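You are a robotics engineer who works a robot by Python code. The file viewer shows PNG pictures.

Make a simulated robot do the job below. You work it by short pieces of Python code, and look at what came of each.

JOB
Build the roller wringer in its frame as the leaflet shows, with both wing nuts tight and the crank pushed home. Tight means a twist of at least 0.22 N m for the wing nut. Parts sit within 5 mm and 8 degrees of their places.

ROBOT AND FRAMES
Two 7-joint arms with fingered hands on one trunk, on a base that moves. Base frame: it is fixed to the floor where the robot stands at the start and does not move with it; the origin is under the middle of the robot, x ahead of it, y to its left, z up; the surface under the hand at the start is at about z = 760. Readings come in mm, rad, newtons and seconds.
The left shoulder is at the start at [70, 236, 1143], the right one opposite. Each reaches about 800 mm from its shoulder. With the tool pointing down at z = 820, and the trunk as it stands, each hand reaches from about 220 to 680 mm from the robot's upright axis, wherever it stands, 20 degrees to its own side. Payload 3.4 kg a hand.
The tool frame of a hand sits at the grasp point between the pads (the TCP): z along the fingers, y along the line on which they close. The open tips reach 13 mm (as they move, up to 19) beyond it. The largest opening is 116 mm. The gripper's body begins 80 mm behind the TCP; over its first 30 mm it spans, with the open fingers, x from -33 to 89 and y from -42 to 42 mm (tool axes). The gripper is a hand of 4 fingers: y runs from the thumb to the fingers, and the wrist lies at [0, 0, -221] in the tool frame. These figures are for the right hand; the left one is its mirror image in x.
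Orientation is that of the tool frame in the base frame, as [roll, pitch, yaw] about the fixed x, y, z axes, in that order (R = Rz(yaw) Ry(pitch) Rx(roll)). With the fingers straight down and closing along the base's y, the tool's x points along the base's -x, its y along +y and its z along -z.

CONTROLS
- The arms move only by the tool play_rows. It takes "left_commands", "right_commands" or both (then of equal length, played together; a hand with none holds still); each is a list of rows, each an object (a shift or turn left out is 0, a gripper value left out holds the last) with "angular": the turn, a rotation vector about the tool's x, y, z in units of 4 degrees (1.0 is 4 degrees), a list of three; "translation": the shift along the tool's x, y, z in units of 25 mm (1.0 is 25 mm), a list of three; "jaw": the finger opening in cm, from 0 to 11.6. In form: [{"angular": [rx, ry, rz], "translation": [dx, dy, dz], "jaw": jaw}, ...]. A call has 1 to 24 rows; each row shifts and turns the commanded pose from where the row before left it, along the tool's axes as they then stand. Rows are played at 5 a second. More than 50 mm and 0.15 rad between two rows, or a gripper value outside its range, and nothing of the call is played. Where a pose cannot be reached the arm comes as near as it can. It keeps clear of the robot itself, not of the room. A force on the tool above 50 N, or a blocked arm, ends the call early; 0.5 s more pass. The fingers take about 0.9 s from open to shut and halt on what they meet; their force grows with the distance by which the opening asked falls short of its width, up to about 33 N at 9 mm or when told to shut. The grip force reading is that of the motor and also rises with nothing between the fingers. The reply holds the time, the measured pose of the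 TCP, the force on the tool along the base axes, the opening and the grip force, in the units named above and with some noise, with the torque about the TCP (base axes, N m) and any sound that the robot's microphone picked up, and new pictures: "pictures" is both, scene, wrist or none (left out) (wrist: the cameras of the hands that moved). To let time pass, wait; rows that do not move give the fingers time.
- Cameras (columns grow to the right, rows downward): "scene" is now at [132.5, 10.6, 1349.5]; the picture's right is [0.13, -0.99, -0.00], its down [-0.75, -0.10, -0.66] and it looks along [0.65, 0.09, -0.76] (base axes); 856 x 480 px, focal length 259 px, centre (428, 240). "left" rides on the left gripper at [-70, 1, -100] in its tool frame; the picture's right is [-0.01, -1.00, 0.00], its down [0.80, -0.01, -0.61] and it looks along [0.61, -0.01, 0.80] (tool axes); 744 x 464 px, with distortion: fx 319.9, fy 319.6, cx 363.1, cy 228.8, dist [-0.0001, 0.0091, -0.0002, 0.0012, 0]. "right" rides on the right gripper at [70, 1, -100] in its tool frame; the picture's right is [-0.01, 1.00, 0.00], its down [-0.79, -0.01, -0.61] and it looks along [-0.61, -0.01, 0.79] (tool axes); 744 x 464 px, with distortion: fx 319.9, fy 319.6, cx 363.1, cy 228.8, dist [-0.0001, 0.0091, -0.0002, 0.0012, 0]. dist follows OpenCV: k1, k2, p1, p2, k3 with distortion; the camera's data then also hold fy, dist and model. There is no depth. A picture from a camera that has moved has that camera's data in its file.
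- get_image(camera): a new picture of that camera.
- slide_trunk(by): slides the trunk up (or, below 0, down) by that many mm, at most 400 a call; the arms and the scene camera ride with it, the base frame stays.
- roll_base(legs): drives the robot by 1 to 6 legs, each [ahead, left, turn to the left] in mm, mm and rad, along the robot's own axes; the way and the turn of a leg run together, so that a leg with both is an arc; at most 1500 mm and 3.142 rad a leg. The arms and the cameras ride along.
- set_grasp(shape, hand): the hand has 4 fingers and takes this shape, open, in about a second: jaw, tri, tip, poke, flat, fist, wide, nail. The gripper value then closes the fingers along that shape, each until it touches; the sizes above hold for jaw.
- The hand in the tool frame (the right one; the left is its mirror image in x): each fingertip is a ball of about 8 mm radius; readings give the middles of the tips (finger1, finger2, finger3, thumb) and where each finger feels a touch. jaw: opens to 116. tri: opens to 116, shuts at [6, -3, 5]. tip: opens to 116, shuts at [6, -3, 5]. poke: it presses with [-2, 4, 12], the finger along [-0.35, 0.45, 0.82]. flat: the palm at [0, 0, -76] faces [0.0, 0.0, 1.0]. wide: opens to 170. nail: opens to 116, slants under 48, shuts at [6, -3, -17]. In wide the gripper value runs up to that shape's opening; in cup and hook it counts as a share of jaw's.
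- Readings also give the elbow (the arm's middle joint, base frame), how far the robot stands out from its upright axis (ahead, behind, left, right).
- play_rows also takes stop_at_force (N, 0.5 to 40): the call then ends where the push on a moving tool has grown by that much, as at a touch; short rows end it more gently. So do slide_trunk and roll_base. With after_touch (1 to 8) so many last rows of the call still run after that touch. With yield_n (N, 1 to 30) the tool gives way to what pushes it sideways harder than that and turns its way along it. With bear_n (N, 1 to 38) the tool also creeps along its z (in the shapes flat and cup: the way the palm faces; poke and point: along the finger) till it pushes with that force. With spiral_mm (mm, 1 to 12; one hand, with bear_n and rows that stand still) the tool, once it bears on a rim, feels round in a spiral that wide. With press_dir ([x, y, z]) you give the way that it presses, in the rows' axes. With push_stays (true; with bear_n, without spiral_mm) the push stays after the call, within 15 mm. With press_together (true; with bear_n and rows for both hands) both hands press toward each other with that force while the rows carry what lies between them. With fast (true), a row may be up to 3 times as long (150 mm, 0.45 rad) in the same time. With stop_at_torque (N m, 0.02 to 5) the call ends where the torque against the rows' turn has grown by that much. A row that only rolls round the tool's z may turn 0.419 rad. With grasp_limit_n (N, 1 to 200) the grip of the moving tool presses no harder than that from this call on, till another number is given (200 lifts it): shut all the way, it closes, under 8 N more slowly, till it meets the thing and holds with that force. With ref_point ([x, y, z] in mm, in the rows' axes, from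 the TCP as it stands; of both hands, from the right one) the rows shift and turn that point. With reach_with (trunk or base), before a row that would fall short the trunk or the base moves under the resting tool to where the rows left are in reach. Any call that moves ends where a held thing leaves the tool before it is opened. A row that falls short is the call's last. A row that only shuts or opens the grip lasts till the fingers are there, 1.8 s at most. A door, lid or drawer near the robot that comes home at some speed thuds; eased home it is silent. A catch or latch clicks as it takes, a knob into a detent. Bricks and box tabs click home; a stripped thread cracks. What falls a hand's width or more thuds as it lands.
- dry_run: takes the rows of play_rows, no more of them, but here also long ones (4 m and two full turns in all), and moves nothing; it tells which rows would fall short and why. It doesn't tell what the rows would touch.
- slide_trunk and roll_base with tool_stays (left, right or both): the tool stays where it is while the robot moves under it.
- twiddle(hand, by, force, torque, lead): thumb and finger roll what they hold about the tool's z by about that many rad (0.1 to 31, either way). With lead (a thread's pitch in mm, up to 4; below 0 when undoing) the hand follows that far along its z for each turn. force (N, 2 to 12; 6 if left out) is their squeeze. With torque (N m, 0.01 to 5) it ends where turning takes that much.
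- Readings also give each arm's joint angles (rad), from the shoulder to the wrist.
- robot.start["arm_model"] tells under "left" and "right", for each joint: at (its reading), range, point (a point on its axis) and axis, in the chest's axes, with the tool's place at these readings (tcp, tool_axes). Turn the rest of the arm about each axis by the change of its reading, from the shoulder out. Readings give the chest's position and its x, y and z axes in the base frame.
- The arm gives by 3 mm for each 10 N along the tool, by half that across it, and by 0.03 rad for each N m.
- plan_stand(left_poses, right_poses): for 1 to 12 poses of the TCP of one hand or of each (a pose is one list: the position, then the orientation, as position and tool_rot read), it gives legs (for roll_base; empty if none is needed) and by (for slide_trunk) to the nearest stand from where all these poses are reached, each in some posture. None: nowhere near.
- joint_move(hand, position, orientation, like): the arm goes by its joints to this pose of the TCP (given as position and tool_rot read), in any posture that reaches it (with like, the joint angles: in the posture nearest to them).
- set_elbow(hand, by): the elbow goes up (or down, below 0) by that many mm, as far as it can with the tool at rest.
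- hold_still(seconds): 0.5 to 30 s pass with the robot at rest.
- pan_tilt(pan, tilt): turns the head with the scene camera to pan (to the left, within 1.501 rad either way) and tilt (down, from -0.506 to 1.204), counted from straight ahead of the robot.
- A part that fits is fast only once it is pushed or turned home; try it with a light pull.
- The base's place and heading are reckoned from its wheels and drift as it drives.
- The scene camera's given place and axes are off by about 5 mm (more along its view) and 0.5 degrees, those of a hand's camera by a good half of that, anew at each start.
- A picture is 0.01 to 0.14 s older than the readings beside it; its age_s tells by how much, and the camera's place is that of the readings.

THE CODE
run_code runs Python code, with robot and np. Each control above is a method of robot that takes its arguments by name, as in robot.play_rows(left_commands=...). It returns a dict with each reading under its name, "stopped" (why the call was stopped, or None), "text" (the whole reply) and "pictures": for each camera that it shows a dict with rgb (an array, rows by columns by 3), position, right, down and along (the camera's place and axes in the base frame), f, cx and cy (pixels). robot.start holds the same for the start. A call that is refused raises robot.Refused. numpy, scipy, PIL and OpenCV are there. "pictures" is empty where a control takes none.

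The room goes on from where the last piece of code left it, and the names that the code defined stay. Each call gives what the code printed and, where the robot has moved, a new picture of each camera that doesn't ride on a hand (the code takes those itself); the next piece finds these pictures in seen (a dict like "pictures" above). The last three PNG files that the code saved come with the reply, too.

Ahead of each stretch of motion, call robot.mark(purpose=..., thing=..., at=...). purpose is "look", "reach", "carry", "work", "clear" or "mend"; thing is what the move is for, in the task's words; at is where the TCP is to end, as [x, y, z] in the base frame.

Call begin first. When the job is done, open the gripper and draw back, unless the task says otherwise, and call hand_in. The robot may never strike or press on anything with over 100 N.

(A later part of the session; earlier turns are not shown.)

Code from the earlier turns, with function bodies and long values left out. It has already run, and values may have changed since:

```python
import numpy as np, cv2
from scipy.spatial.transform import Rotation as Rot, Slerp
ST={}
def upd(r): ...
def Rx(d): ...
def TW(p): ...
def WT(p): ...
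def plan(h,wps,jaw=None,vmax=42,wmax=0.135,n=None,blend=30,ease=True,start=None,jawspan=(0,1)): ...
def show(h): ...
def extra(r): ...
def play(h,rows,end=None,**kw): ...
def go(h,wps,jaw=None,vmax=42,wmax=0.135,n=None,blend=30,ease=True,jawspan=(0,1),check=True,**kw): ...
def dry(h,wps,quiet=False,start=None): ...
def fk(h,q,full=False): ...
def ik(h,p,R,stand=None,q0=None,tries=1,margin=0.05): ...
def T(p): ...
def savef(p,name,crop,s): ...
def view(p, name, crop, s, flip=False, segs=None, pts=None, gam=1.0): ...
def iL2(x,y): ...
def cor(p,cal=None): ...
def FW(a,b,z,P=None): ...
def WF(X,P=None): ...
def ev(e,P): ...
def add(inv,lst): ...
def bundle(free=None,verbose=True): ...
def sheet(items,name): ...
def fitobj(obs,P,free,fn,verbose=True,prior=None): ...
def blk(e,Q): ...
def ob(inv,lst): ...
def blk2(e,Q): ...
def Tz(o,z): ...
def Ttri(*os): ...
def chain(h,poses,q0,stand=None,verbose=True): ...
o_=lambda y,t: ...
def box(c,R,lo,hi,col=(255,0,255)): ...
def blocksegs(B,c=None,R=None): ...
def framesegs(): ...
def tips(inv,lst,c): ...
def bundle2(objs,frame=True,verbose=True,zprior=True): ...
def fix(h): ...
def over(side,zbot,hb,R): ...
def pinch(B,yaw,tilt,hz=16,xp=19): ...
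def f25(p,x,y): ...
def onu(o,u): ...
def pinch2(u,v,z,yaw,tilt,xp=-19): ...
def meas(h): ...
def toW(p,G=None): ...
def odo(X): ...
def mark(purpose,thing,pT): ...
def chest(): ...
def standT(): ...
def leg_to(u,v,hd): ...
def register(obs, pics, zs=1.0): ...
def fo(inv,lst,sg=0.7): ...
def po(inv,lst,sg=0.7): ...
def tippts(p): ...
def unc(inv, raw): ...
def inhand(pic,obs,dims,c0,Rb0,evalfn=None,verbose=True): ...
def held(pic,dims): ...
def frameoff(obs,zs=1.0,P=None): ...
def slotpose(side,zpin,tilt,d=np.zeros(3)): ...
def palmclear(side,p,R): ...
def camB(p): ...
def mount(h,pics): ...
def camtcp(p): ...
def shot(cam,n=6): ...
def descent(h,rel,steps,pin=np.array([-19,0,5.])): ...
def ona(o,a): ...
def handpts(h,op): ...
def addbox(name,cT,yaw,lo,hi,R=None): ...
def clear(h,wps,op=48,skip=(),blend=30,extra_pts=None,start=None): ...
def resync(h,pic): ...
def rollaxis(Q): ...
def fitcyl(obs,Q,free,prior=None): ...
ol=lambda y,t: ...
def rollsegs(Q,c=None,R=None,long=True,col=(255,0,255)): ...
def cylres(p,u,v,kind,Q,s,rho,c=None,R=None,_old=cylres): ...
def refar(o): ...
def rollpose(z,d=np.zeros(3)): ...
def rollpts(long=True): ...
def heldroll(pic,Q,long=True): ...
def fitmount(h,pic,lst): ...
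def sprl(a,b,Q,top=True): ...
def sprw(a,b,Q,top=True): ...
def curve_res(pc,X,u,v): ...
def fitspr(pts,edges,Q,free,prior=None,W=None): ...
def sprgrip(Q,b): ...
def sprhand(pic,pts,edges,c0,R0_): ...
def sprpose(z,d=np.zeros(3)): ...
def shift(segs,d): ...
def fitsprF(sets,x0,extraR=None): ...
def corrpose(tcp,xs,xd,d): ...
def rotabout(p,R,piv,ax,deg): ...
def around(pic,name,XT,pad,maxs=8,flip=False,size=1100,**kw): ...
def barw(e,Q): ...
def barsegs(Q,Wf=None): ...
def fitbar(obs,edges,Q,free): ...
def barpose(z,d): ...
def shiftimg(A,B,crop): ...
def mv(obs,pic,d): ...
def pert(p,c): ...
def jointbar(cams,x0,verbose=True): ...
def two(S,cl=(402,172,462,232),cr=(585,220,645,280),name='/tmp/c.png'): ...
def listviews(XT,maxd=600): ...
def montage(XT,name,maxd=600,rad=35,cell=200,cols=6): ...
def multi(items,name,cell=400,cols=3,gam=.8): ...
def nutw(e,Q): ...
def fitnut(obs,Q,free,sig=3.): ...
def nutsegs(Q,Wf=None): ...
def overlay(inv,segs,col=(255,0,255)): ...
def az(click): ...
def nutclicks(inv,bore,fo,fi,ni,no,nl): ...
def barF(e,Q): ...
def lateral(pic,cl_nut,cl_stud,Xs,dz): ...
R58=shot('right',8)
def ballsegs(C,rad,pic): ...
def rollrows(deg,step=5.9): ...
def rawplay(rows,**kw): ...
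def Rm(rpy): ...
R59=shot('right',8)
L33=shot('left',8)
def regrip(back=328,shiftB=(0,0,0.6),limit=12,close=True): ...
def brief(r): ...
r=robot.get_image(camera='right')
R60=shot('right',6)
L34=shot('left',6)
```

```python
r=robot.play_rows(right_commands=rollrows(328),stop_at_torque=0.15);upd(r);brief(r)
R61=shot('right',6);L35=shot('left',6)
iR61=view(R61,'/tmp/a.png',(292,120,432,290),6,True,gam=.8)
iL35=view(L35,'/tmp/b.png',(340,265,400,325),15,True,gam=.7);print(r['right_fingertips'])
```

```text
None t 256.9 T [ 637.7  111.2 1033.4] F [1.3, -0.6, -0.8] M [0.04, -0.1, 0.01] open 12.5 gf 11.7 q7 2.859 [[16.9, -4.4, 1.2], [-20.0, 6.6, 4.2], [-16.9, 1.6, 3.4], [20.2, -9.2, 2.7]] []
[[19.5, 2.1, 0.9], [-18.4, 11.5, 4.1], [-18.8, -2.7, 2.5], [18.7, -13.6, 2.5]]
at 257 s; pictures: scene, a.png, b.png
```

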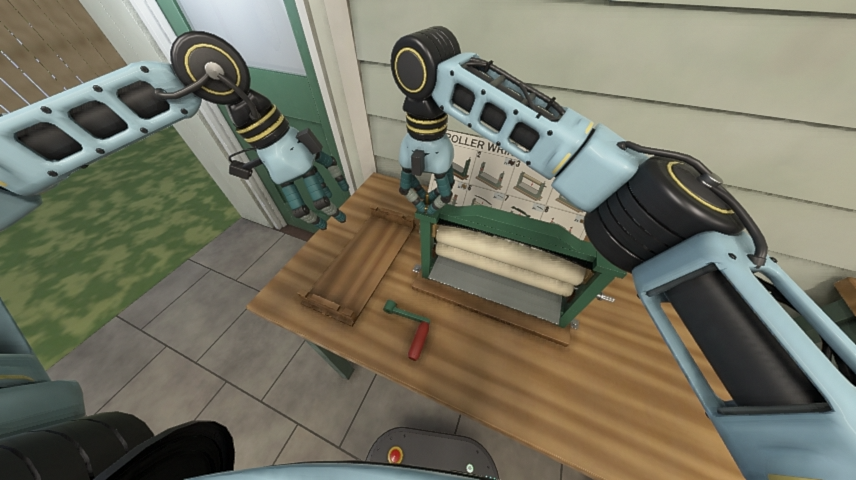

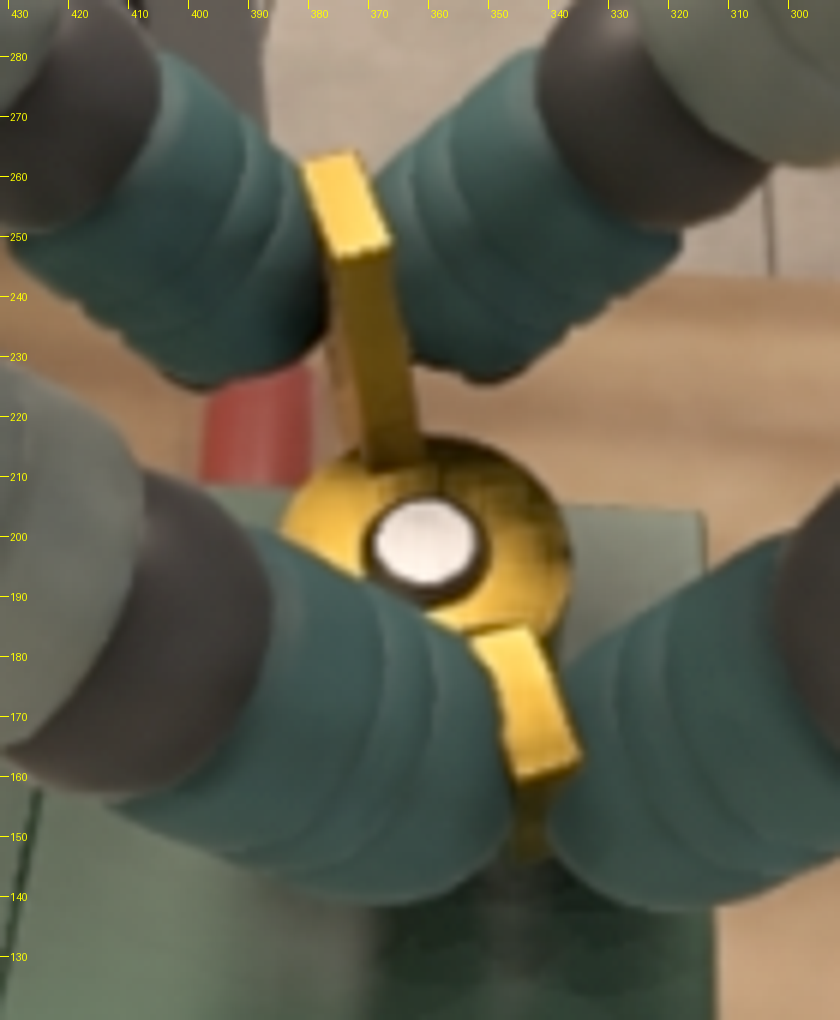

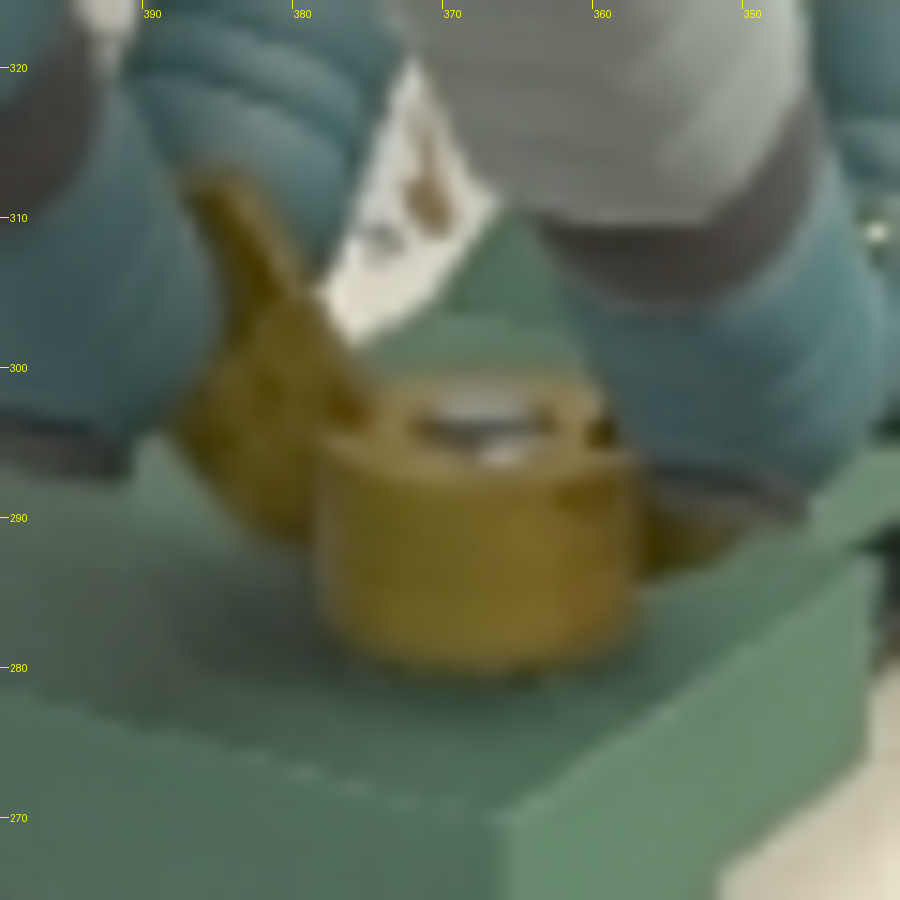

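```python
r=regrip(back=194,shiftB=(0.2,0,-0.6))
print(r['right_fingertips'])
r=robot.play_rows(right_commands=rollrows(194),stop_at_torque=0.12);upd(r);brief(r)
R62=shot('right',6);L36=shot('left',6)
iR62=view(R62,'/tmp/a.png',(292,120,432,290),6,True,gam=.8)
iL36=view(L36,'/tmp/b.png',(340,265,400,325),15,True,gam=.7);print(r['right_fingertips'])
```

```text
None t 263.2 T [ 637.9  110.7 1032.9] F [-0.2, -1.6, -1.0] M [0.01, -0.05, 0.0] open 3.9 gf 11.8 q7 -0.524 [[18.7, 5.1, 3.4], [-18.1, 2.3, 2.7], [-18.8, -2.6, 2.8], [17.9, 0.3, 3.1]] []
[[19.1, 10.9, 1.6], [-18.7, 7.1, 2.5], [-19.2, -8.2, 3.8], [16.9, -4.4, 2.7]]
None t 266.0 T [ 635.6  112.4 1031.8] F [-2.5, 3.3, 0.3] M [0.02, 0.06, 0.04] open 4.5 gf 12.7 q7 2.864 [[19.2, 4.0, 1.6], [-18.1, 0.5, 2.7], [-19.5, -3.4, 2.8], [17.9, -0.4, 3.4]] []
[[19.3, 10.7, 1.5], [-18.7, 7.1, 2.5], [-19.2, -8.2, 3.8], [17.8, -4.7, 3.5]]
at 266 s; pictures: scene, a.png, b.png
```

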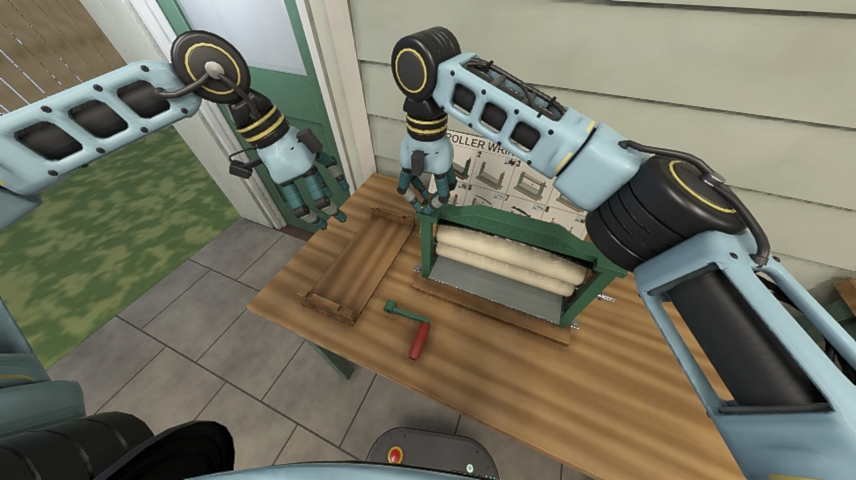

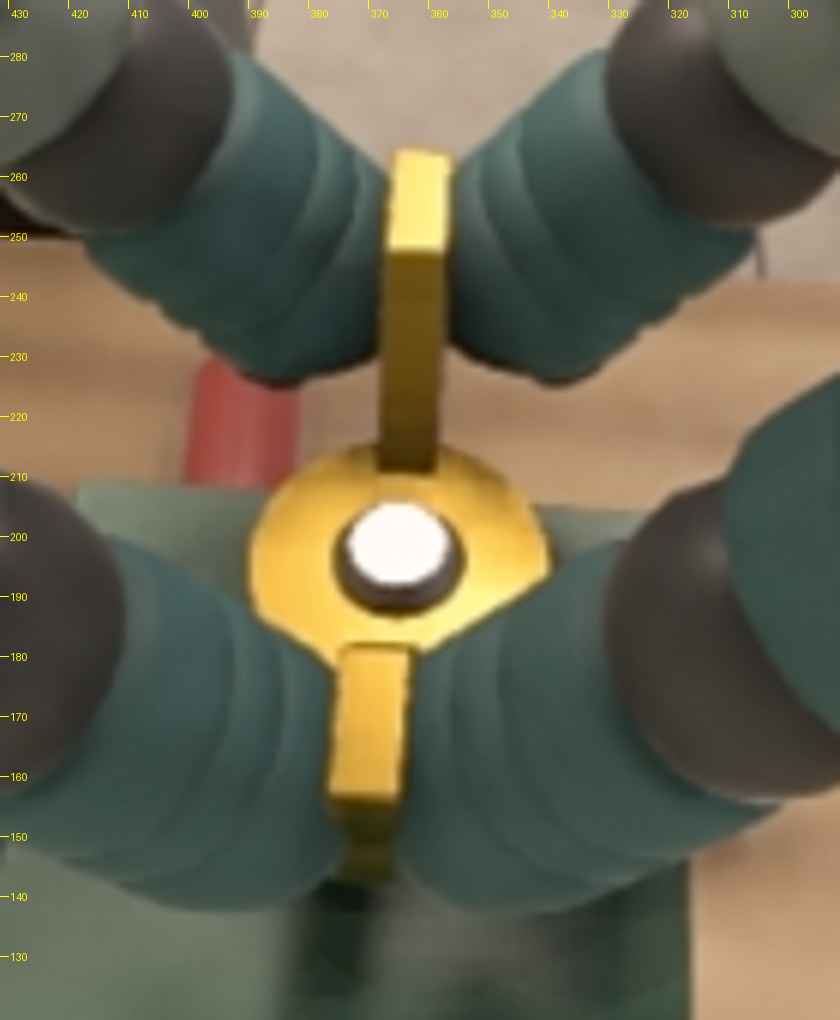

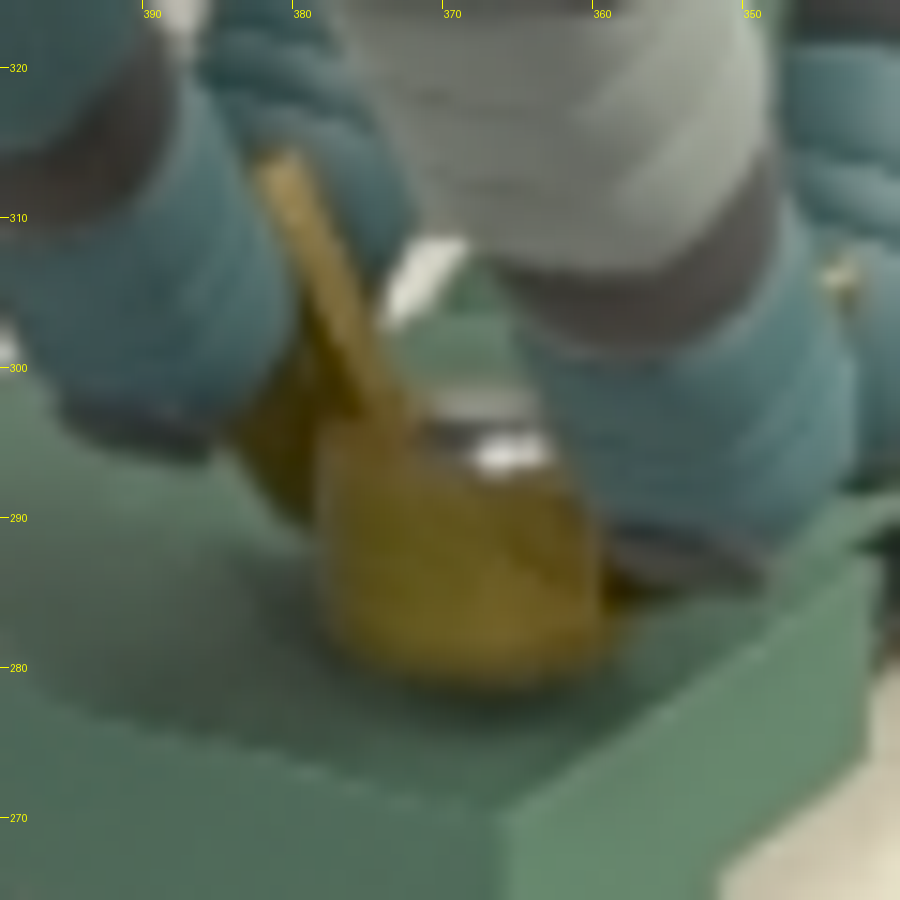

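```python
r=regrip(back=330,shiftB=(-0.2,0.3,-0.6))
r=robot.play_rows(right_commands=[{},{}]+rollrows(330),stop_at_torque=0.12);upd(r);brief(r)
R63=shot('right',6);L37=shot('left',6)
iR63=view(R63,'/tmp/a.png',(292,120,432,290),6,True,gam=.8)
iL37=view(L37,'/tmp/b.png',(340,265,400,325),15,True,gam=.7);print(r['right_fingertips'])
```

```text
None t 272.8 T [ 637.   110.9 1033.7] F [0.9, 0.1, -0.5] M [0.0, -0.01, -0.02] open 10.3 gf 10.6 q7 -2.901 [None, None, [-16.3, 3.5, 5.4], None] []
None t 277.4 T [ 636.6  111.1 1031.1] F [-0.2, 0.4, -2.1] M [0.06, -0.02, 0.01] open 7.7 gf 11.8 q7 2.855 [[17.5, -3.2, 2.5], [-19.7, 6.6, 3.8], [-17.1, 2.1, 4.4], [20.2, -7.3, 3.9]] []
[[19.4, 2.6, 2.3], [-19.2, 11.7, 4.1], [-19.4, -2.9, 3.6], [18.0, -14.7, 3.9]]
at 277 s; pictures: scene, a.png, b.png
```

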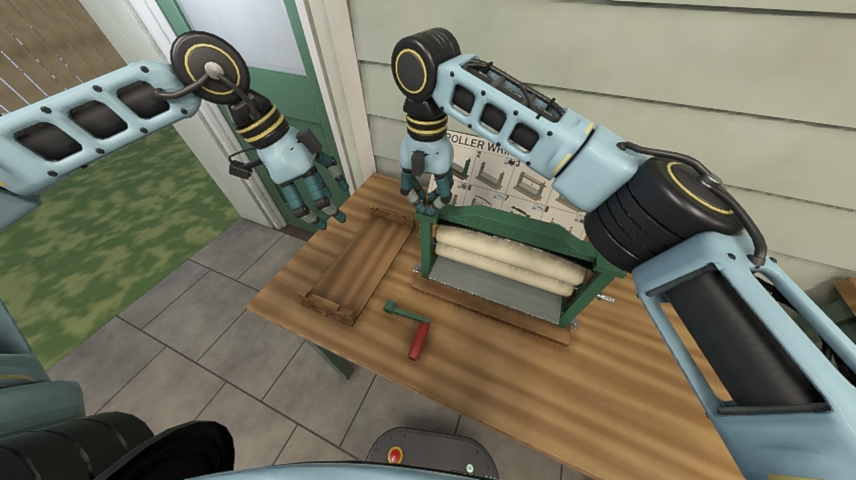

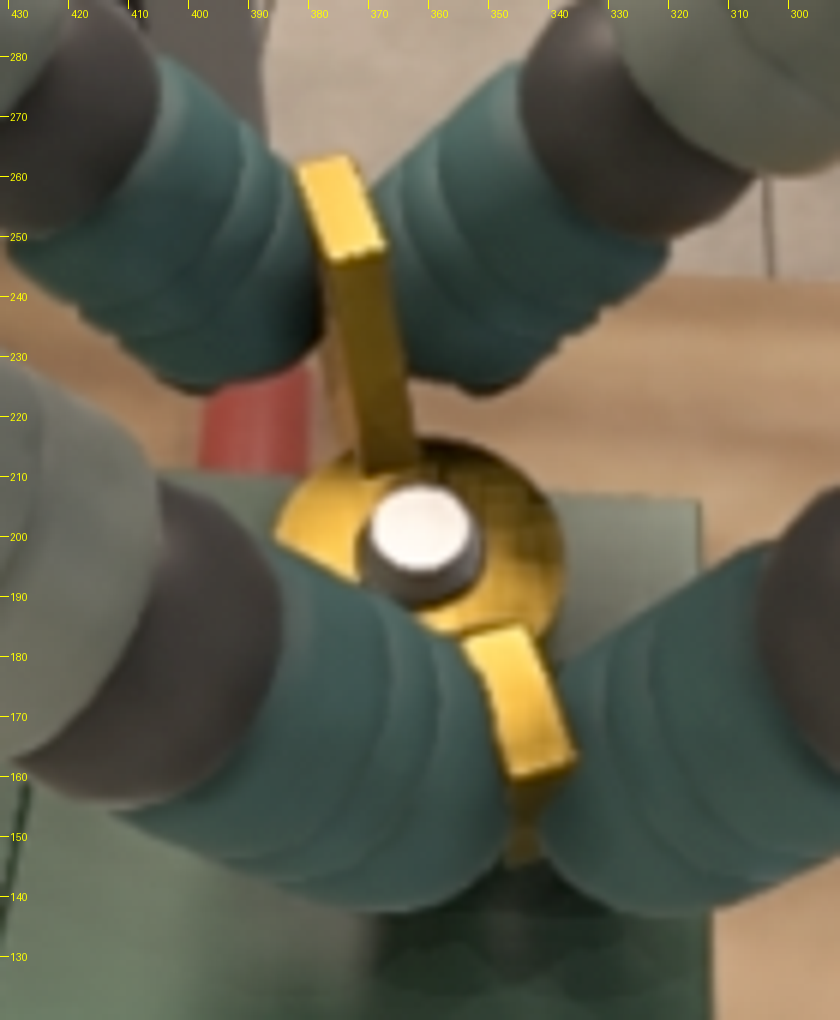

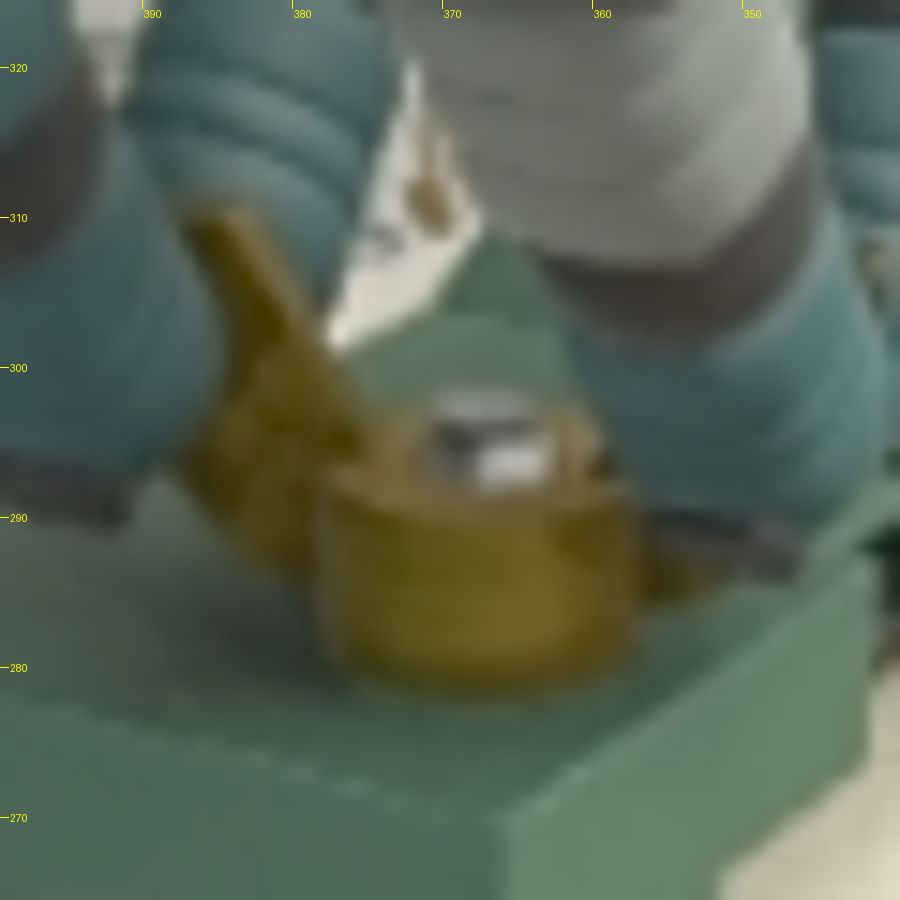

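```python
r=regrip(back=194,shiftB=(0,0,-0.5))
r=robot.play_rows(right_commands=rollrows(194,step=4.0),stop_at_torque=0.12);upd(r);brief(r)
R64=shot('right',6);L38=shot('left',6)
iR64=view(R64,'/tmp/a.png',(292,120,432,290),6,True,gam=.8)
iL38=view(L38,'/tmp/b.png',(340,265,400,325),15,True,gam=.7);print(r['right_fingertips'])
```

```text
None t 283.4 T [ 636.6  110.8 1032.5] F [0.5, -0.4, 0.8] M [0.04, -0.04, 0.02] open 0.9 gf 11.8 q7 -0.525 [[19.6, 3.3, 3.8], [-17.8, 3.6, 4.2], [-18.6, -1.6, 3.6], [17.6, -1.4, 3.7]] []
None t 286.8 T [ 636.5  113.3 1032.5] F [-0.6, 2.8, -0.1] M [0.02, -0.01, 0.01] open 0.9 gf 12.0 q7 2.861 [[18.9, 2.2, 3.6], [-18.0, 2.1, 4.4], [-19.3, -1.6, 3.7], [19.0, -0.4, 4.0]] []
[[18.6, 8.1, 4.0], [-18.9, 7.1, 3.8], [-18.7, -7.2, 2.8], [18.2, -6.4, 4.3]]
at 287 s; pictures: scene, a.png, b.png
```

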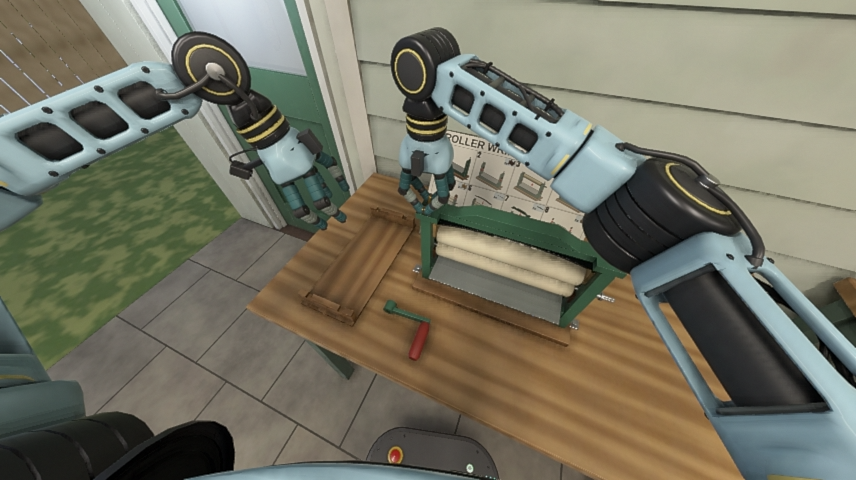

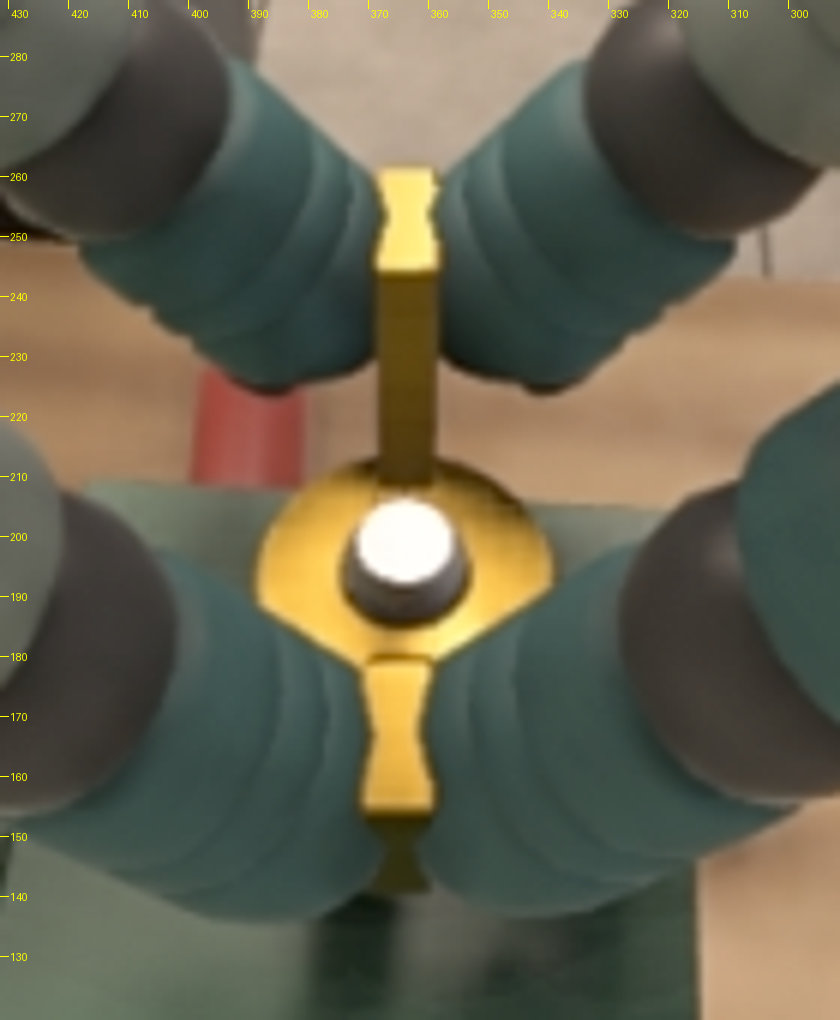

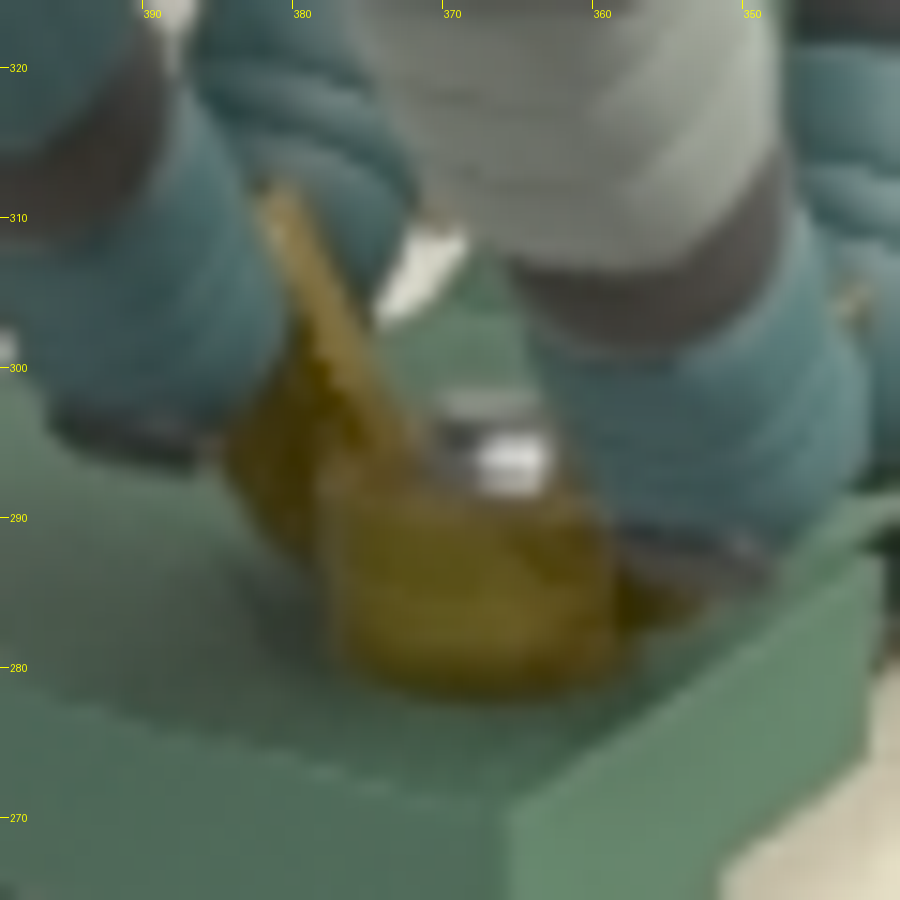

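```python
r=regrip(back=180,shiftB=(0,0.3,-1.5))
r=robot.play_rows(right_commands=rollrows(180,step=4.0),stop_at_torque=0.12);upd(r);brief(r)
R65=shot('right',6);L39=shot('left',6)
iR65=view(R65,'/tmp/a.png',(292,120,432,290),6,True,gam=.8)
iL39=view(L39,'/tmp/b.png',(340,255,400,315),15,True,gam=.7);print(r['right_fingertips'])
```

```text
None t 292.4 T [ 636.8  109.1 1031.1] F [0.2, -3.3, 0.7] M [-0.02, 0.08, 0.01] open 2.5 gf 12.2 q7 -0.284 [[18.2, 3.0, 4.3], [-19.5, 5.3, 2.7], [-18.5, 1.1, 3.8], [18.6, -1.3, 3.8]] []
stopped in row 10 (right hand): the torque grew by the amount asked; the commanded pose is now the measured one t 294.7 T [ 633.7  112.1 1031.2] F [-2.1, -1.3, 0.3] M [-0.02, 0.01, -0.02] open 2.9 gf 11.9 q7 1.553 [[18.5, 3.1, 4.0], [-18.7, 4.9, 1.0], [-17.2, 1.7, 2.9], [19.1, -0.7, 4.3]] ['stopped in row 10 (right hand): the torque grew by the amount asked; the commanded pose is now the measured one']
[[18.6, 8.1, 4.0], [-19.3, 11.0, 0.7], [-18.9, -3.6, 2.9], [18.2, -6.4, 4.3]]
at 295 s; pictures: scene, a.png, b.png
```

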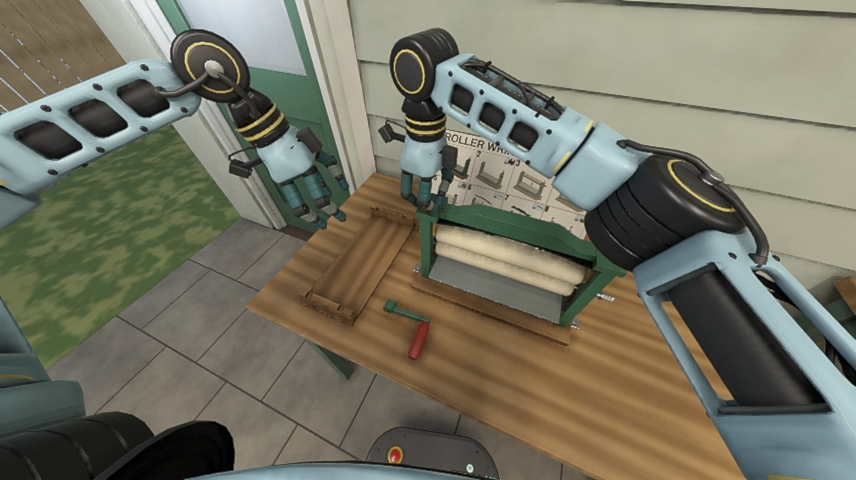

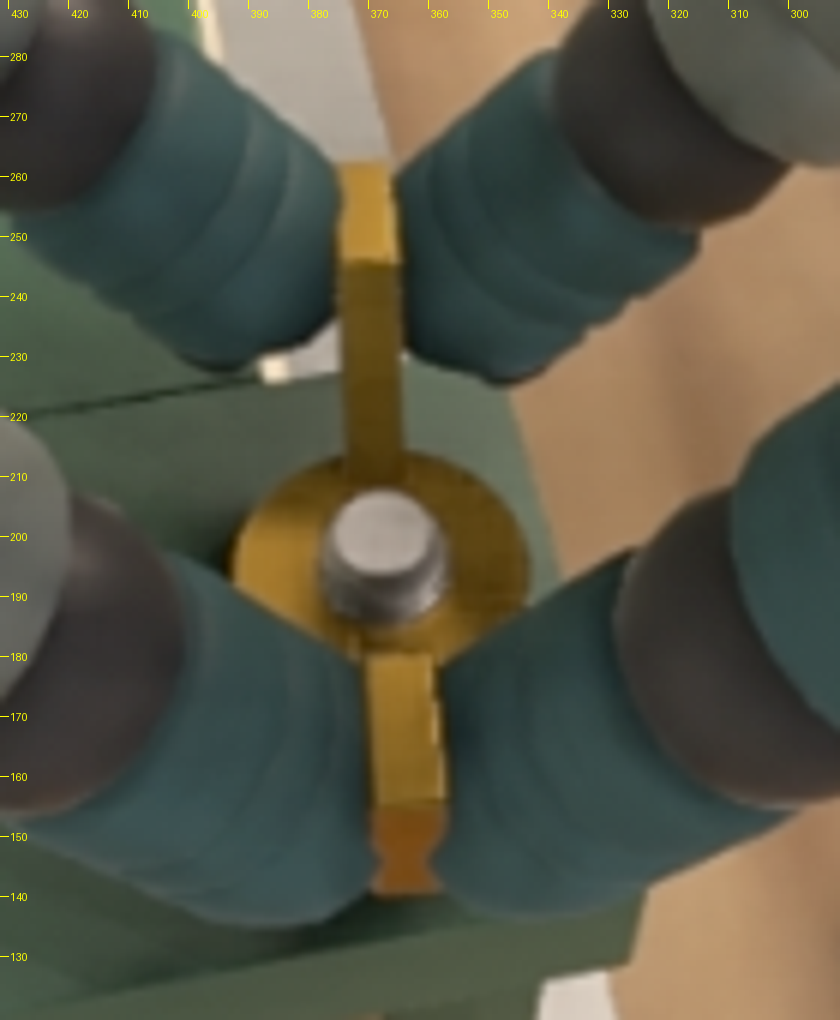

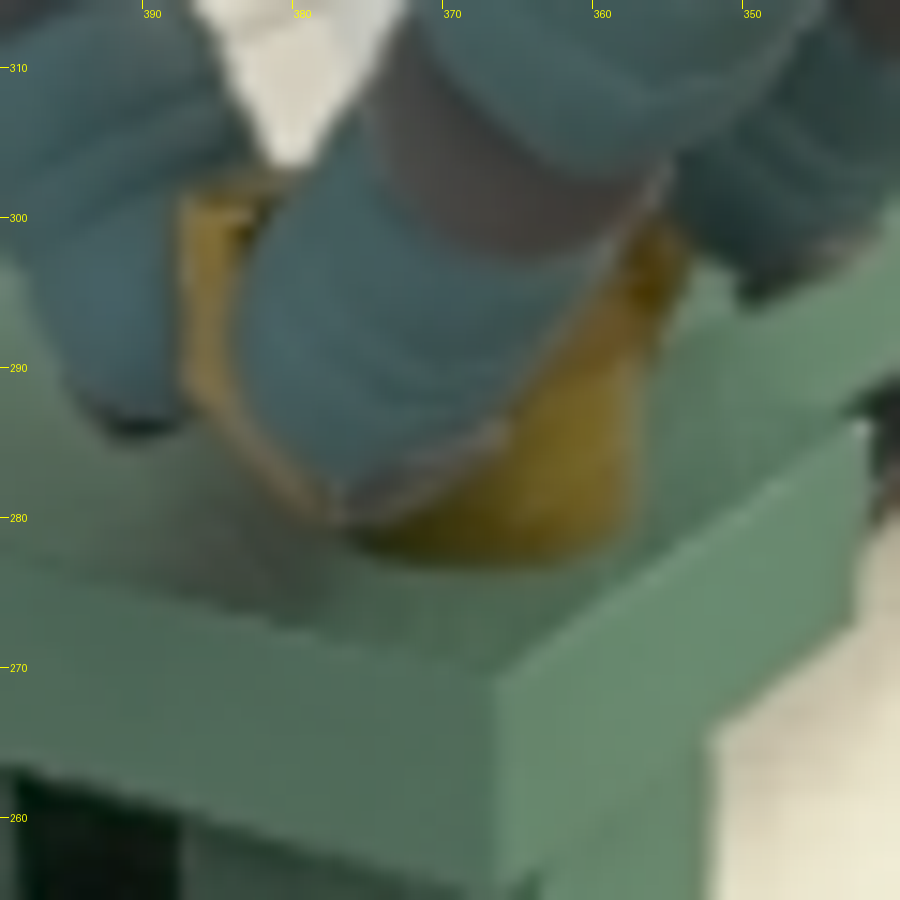

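```python
r=robot.play_rows(right_commands=[{'angular':[0,0,0.6],'jaw':0} for _ in range(20)],stop_at_torque=0.33,grasp_limit_n=22);upd(r);brief(r)
R66=shot('right',6);L40=shot('left',6)
iR66=view(R66,'/tmp/a.png',(292,120,432,290),6,True,gam=.8)
iL40=view(L40,'/tmp/b.png',(340,255,400,315),15,True,gam=.7);print(r['right_fingertips'])
```

```text
stopped in row 4 (right hand): the torque grew by the amount asked; the commanded pose is now the measured one t 296.1 T [ 633.4  112.3 1030.9] F [-2.9, -0.7, 2.1] M [-0.01, 0.02, 0.21] open 3.6 gf 21.5 q7 1.644 [[17.7, 2.0, 4.1], [-19.3, 6.9, 2.6], [-18.2, 2.7, 2.2], [18.8, -2.7, 3.9]] ['stopped in row 4 (right hand): the torque grew by the amount asked; the commanded pose is now the measured one']
[[19.2, 6.9, 4.7], [-19.3, 11.8, 1.2], [-19.6, -1.6, 2.2], [18.8, -7.2, 4.4]]
at 296 s; pictures: scene, a.png, b.png
```

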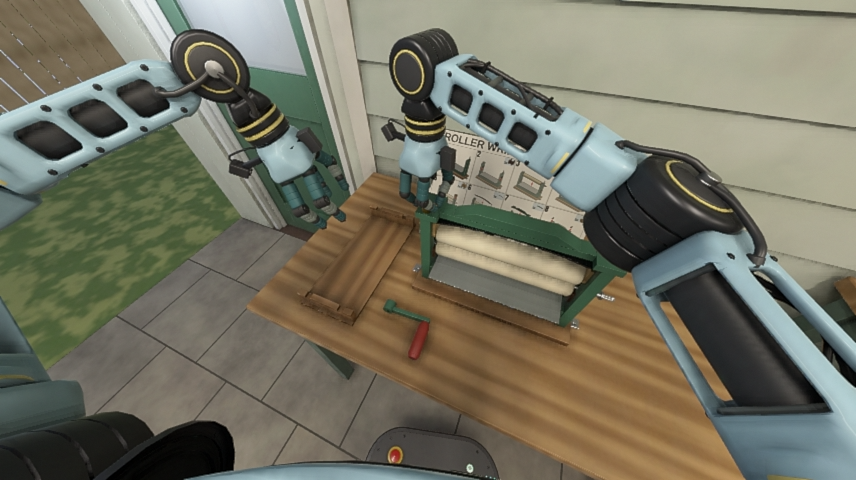

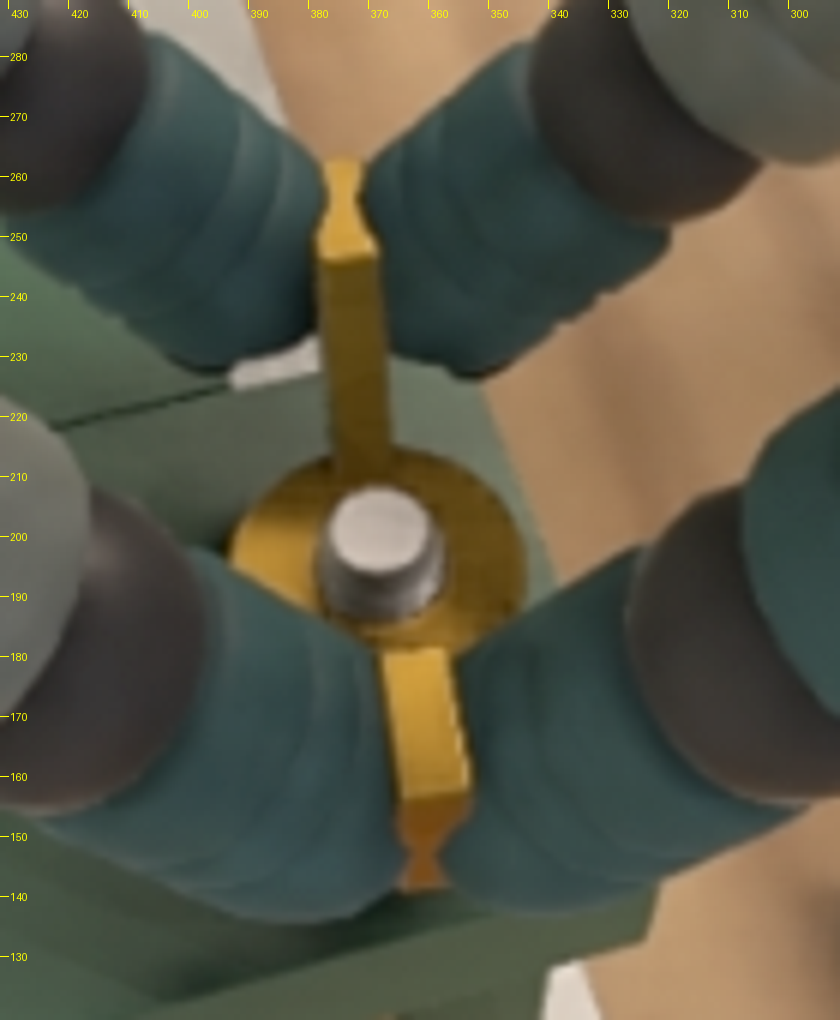

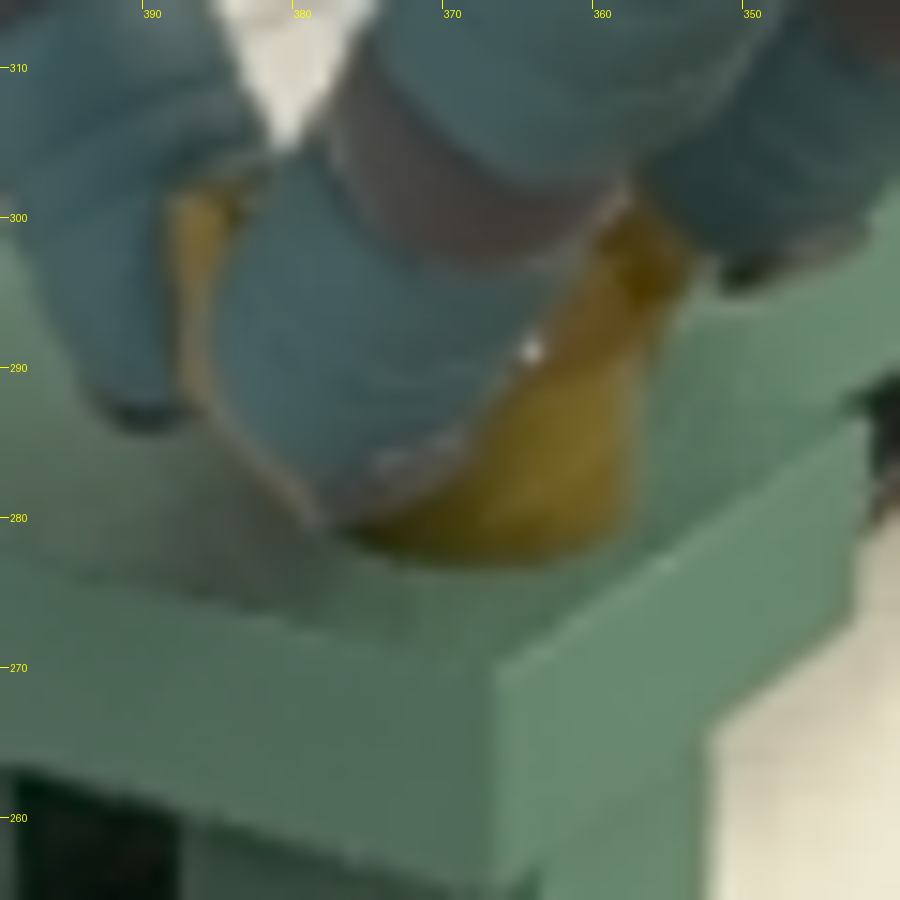

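```python
r=robot.play_rows(right_commands=[{'angular':[0,0,0.3]},{'angular':[0,0,0.3]},{},{},{}]);upd(r);brief(r)
print([l for l in r['text'].split('\n') if 'mean' in l])
R67=shot('right',6);L41=shot('left',6)
iR67=view(R67,'/tmp/a.png',(292,120,432,290),6,True,gam=.8)
iL41=view(L41,'/tmp/b.png',(340,255,400,315),15,True,gam=.7);print(r['right_fingertips'])
```

```text
None t 297.1 T [ 633.6  112.3 1031. ] F [-1.5, 1.3, 0.8] M [-0.01, 0.05, 0.38] open 3.5 gf 22.2 q7 1.681 [[17.9, 1.0, 2.9], [-18.7, 7.1, 2.2], [-18.3, 2.2, 2.0], [19.1, -2.9, 3.8]] []
['left_mean force: [0.02, -0.01, -0.28]', 'right_mean force: [-2.18, 0.95, -0.01]']
[[19.3, 6.5, 3.2], [-19.3, 11.8, 1.2], [-19.6, -1.6, 2.2], [18.8, -7.2, 4.4]]
at 297 s; pictures: scene, a.png, b.png
```

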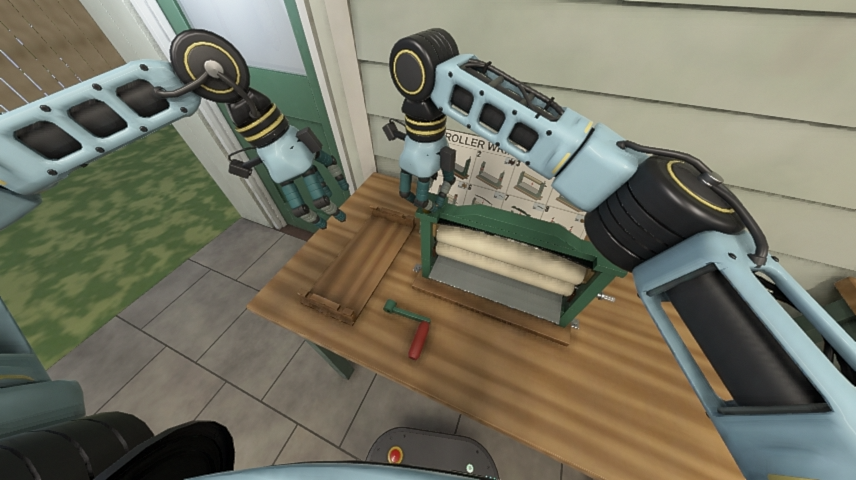

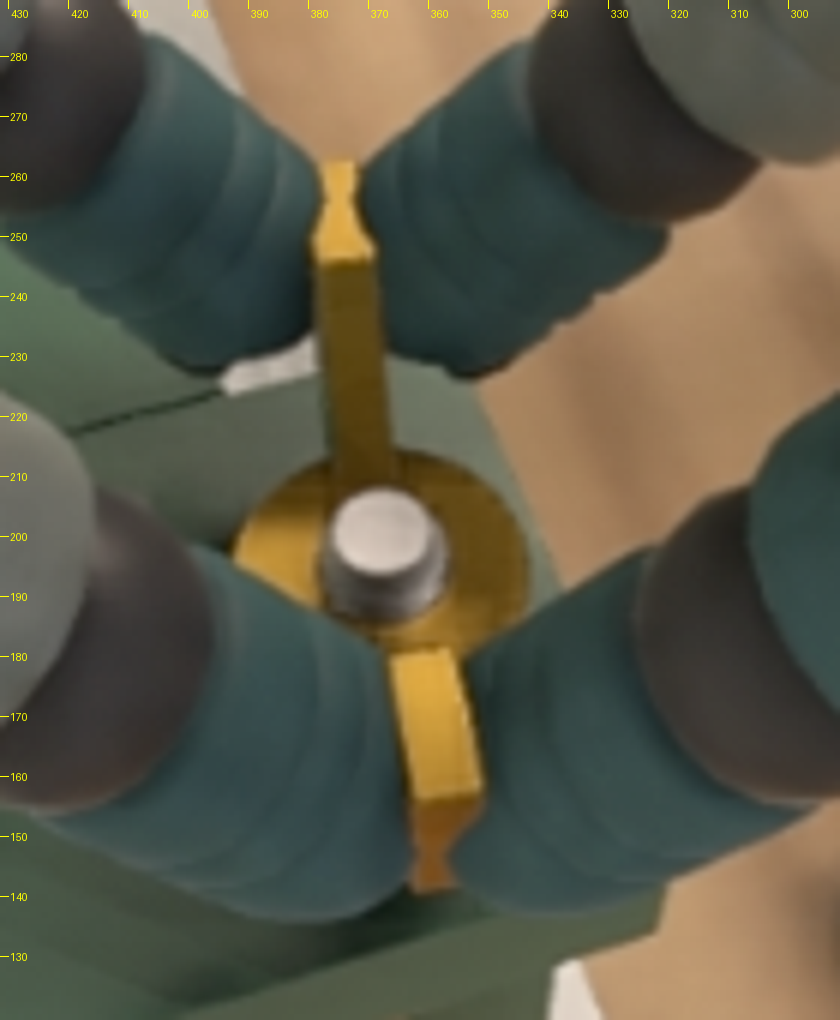

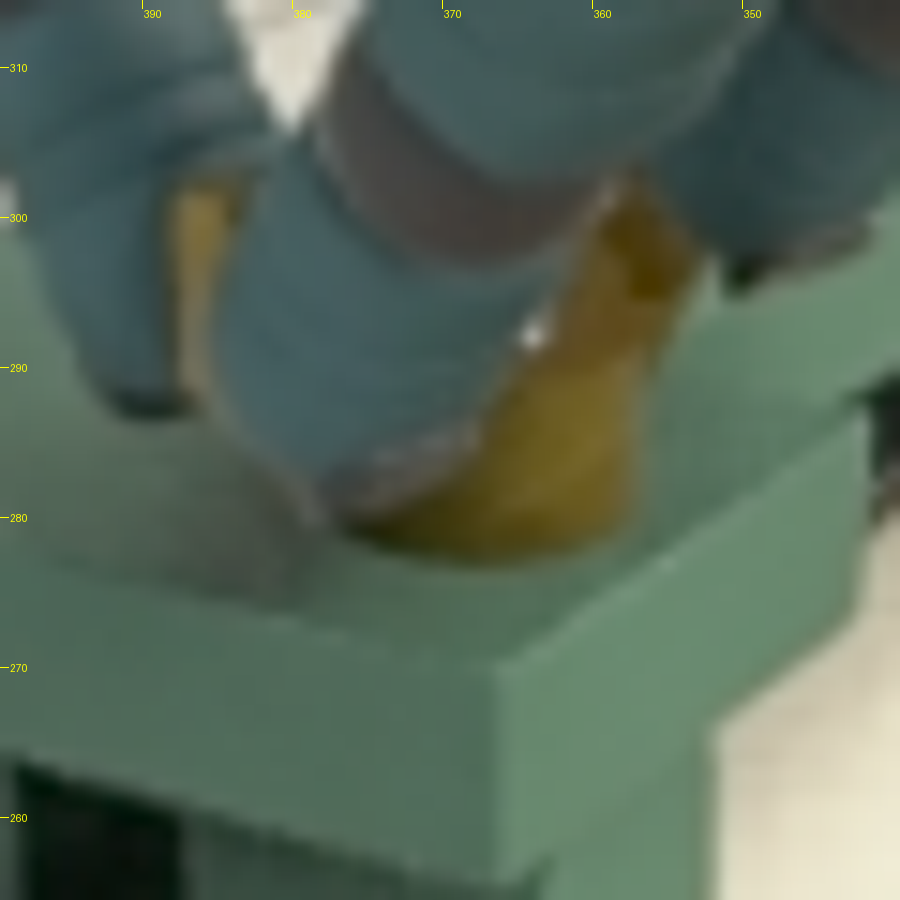

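```python
resync('right',R67);p0,R0_=R67['tcp']
addbox('nutL',list(WT(FW(-20.9,163.75,1006))),0,[-23,-23,0],[23,23,26])
Rn=o_(-12.5,0)
wps=[(p0+[0,0,40],R0_),(TW([690,-150,1082]),o_(-62,0)),(TW([805,-335,1030]),o_(-20,0)),(TW([833,-344.2,930]),Rn),(TW([833,-344.2,842]),Rn)]
print(dry('right',wps)[:30]);print(clear('right',wps,op=26,skip=('nutL','studL')))
print(clear('right',[(TW([833,-344.2,787]),Rn)],op=24,start=wps[-1],skip=('nut2',)))
sR_=WT(FW(20.9,-163.75,1044))
chain('right',[('pre',[833,-344,842],Rn),('nut',[833,-344,786],Rn),('up',[800,-340,1000],o_(20,0)),('stud',sR_,o_(90,0)),('stud',sR_,o_(120,0)),('stud',sR_,o_(0,0)),('stud',sR_,o_(-90,0)),('stud',sR_,o_(-190,0))],[1.5,.8,-1.4,1.3,1.6,-1.5,-1.])
```

```text
19 every row is in reach
right fingertips at the last pose, as now bent (base frame): [[852.0, -208.0, 834.0], [891.0, -205.0, 835.0], [889.0, -219.0, 835.0], [852.0, -221.0, 833.0]]
every row is in reach
right fi
clear {'postL': 25.1, 'studR': 36.1, 'nut2': 43.7, 'barhump': 31.6, 'barflat': 12.1, 'plateL': 11.7}
{'postL': 25.1, 'studR': 36.1, 'nut2': 43.7, 'barhump': 31.6, 'barflat': 12.1, 'plateL': 11.7}
clear {'table': 16.0}
{'table': 16.0}
pre        err 0.0 [ 1.38  0.83 -1.5   0.89  1.52 -1.43 -1.04] elbow [ 540. -409. 1104.]
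nut        err 0.0 [ 1.28  0.76 -1.5   0.76  1.52 -1.32 -1.09] elbow [ 543. -393. 1081.]
up         err 0.0 [ 1.63  0.98 -1.4   1.17  1.52 -1.78 -1.47] elbow [ 522. -443. 1157.]
stud       err 0.0 [ 1.67  1.02 -1.31  1.8   1.7  -1.89 -2.07] elbow [ 514. -453. 1165.]
stud       err 0.0 [ 1.66  1.02 -1.3   1.8   1.7  -1.89 -2.59] elbow [ 514. -453. 1164.]
stud       err 0.0 [ 1.71  1.03 -1.37  1.8   1.72 -1.87 -0.5 ] elbow [ 512. -455. 1171.]
stud       err 0.0 [ 1.76  1.03 -1.42  1.8   1.74 -1.85  1.06] elbow [ 510. -456. 1176.]
stud       err 0.0 [ 2.14  1.01 -1.89  1.8   1.89 -1.67  2.76] elbow [ 495. -457. 1224.]
at 297 s; pictures: scene
```

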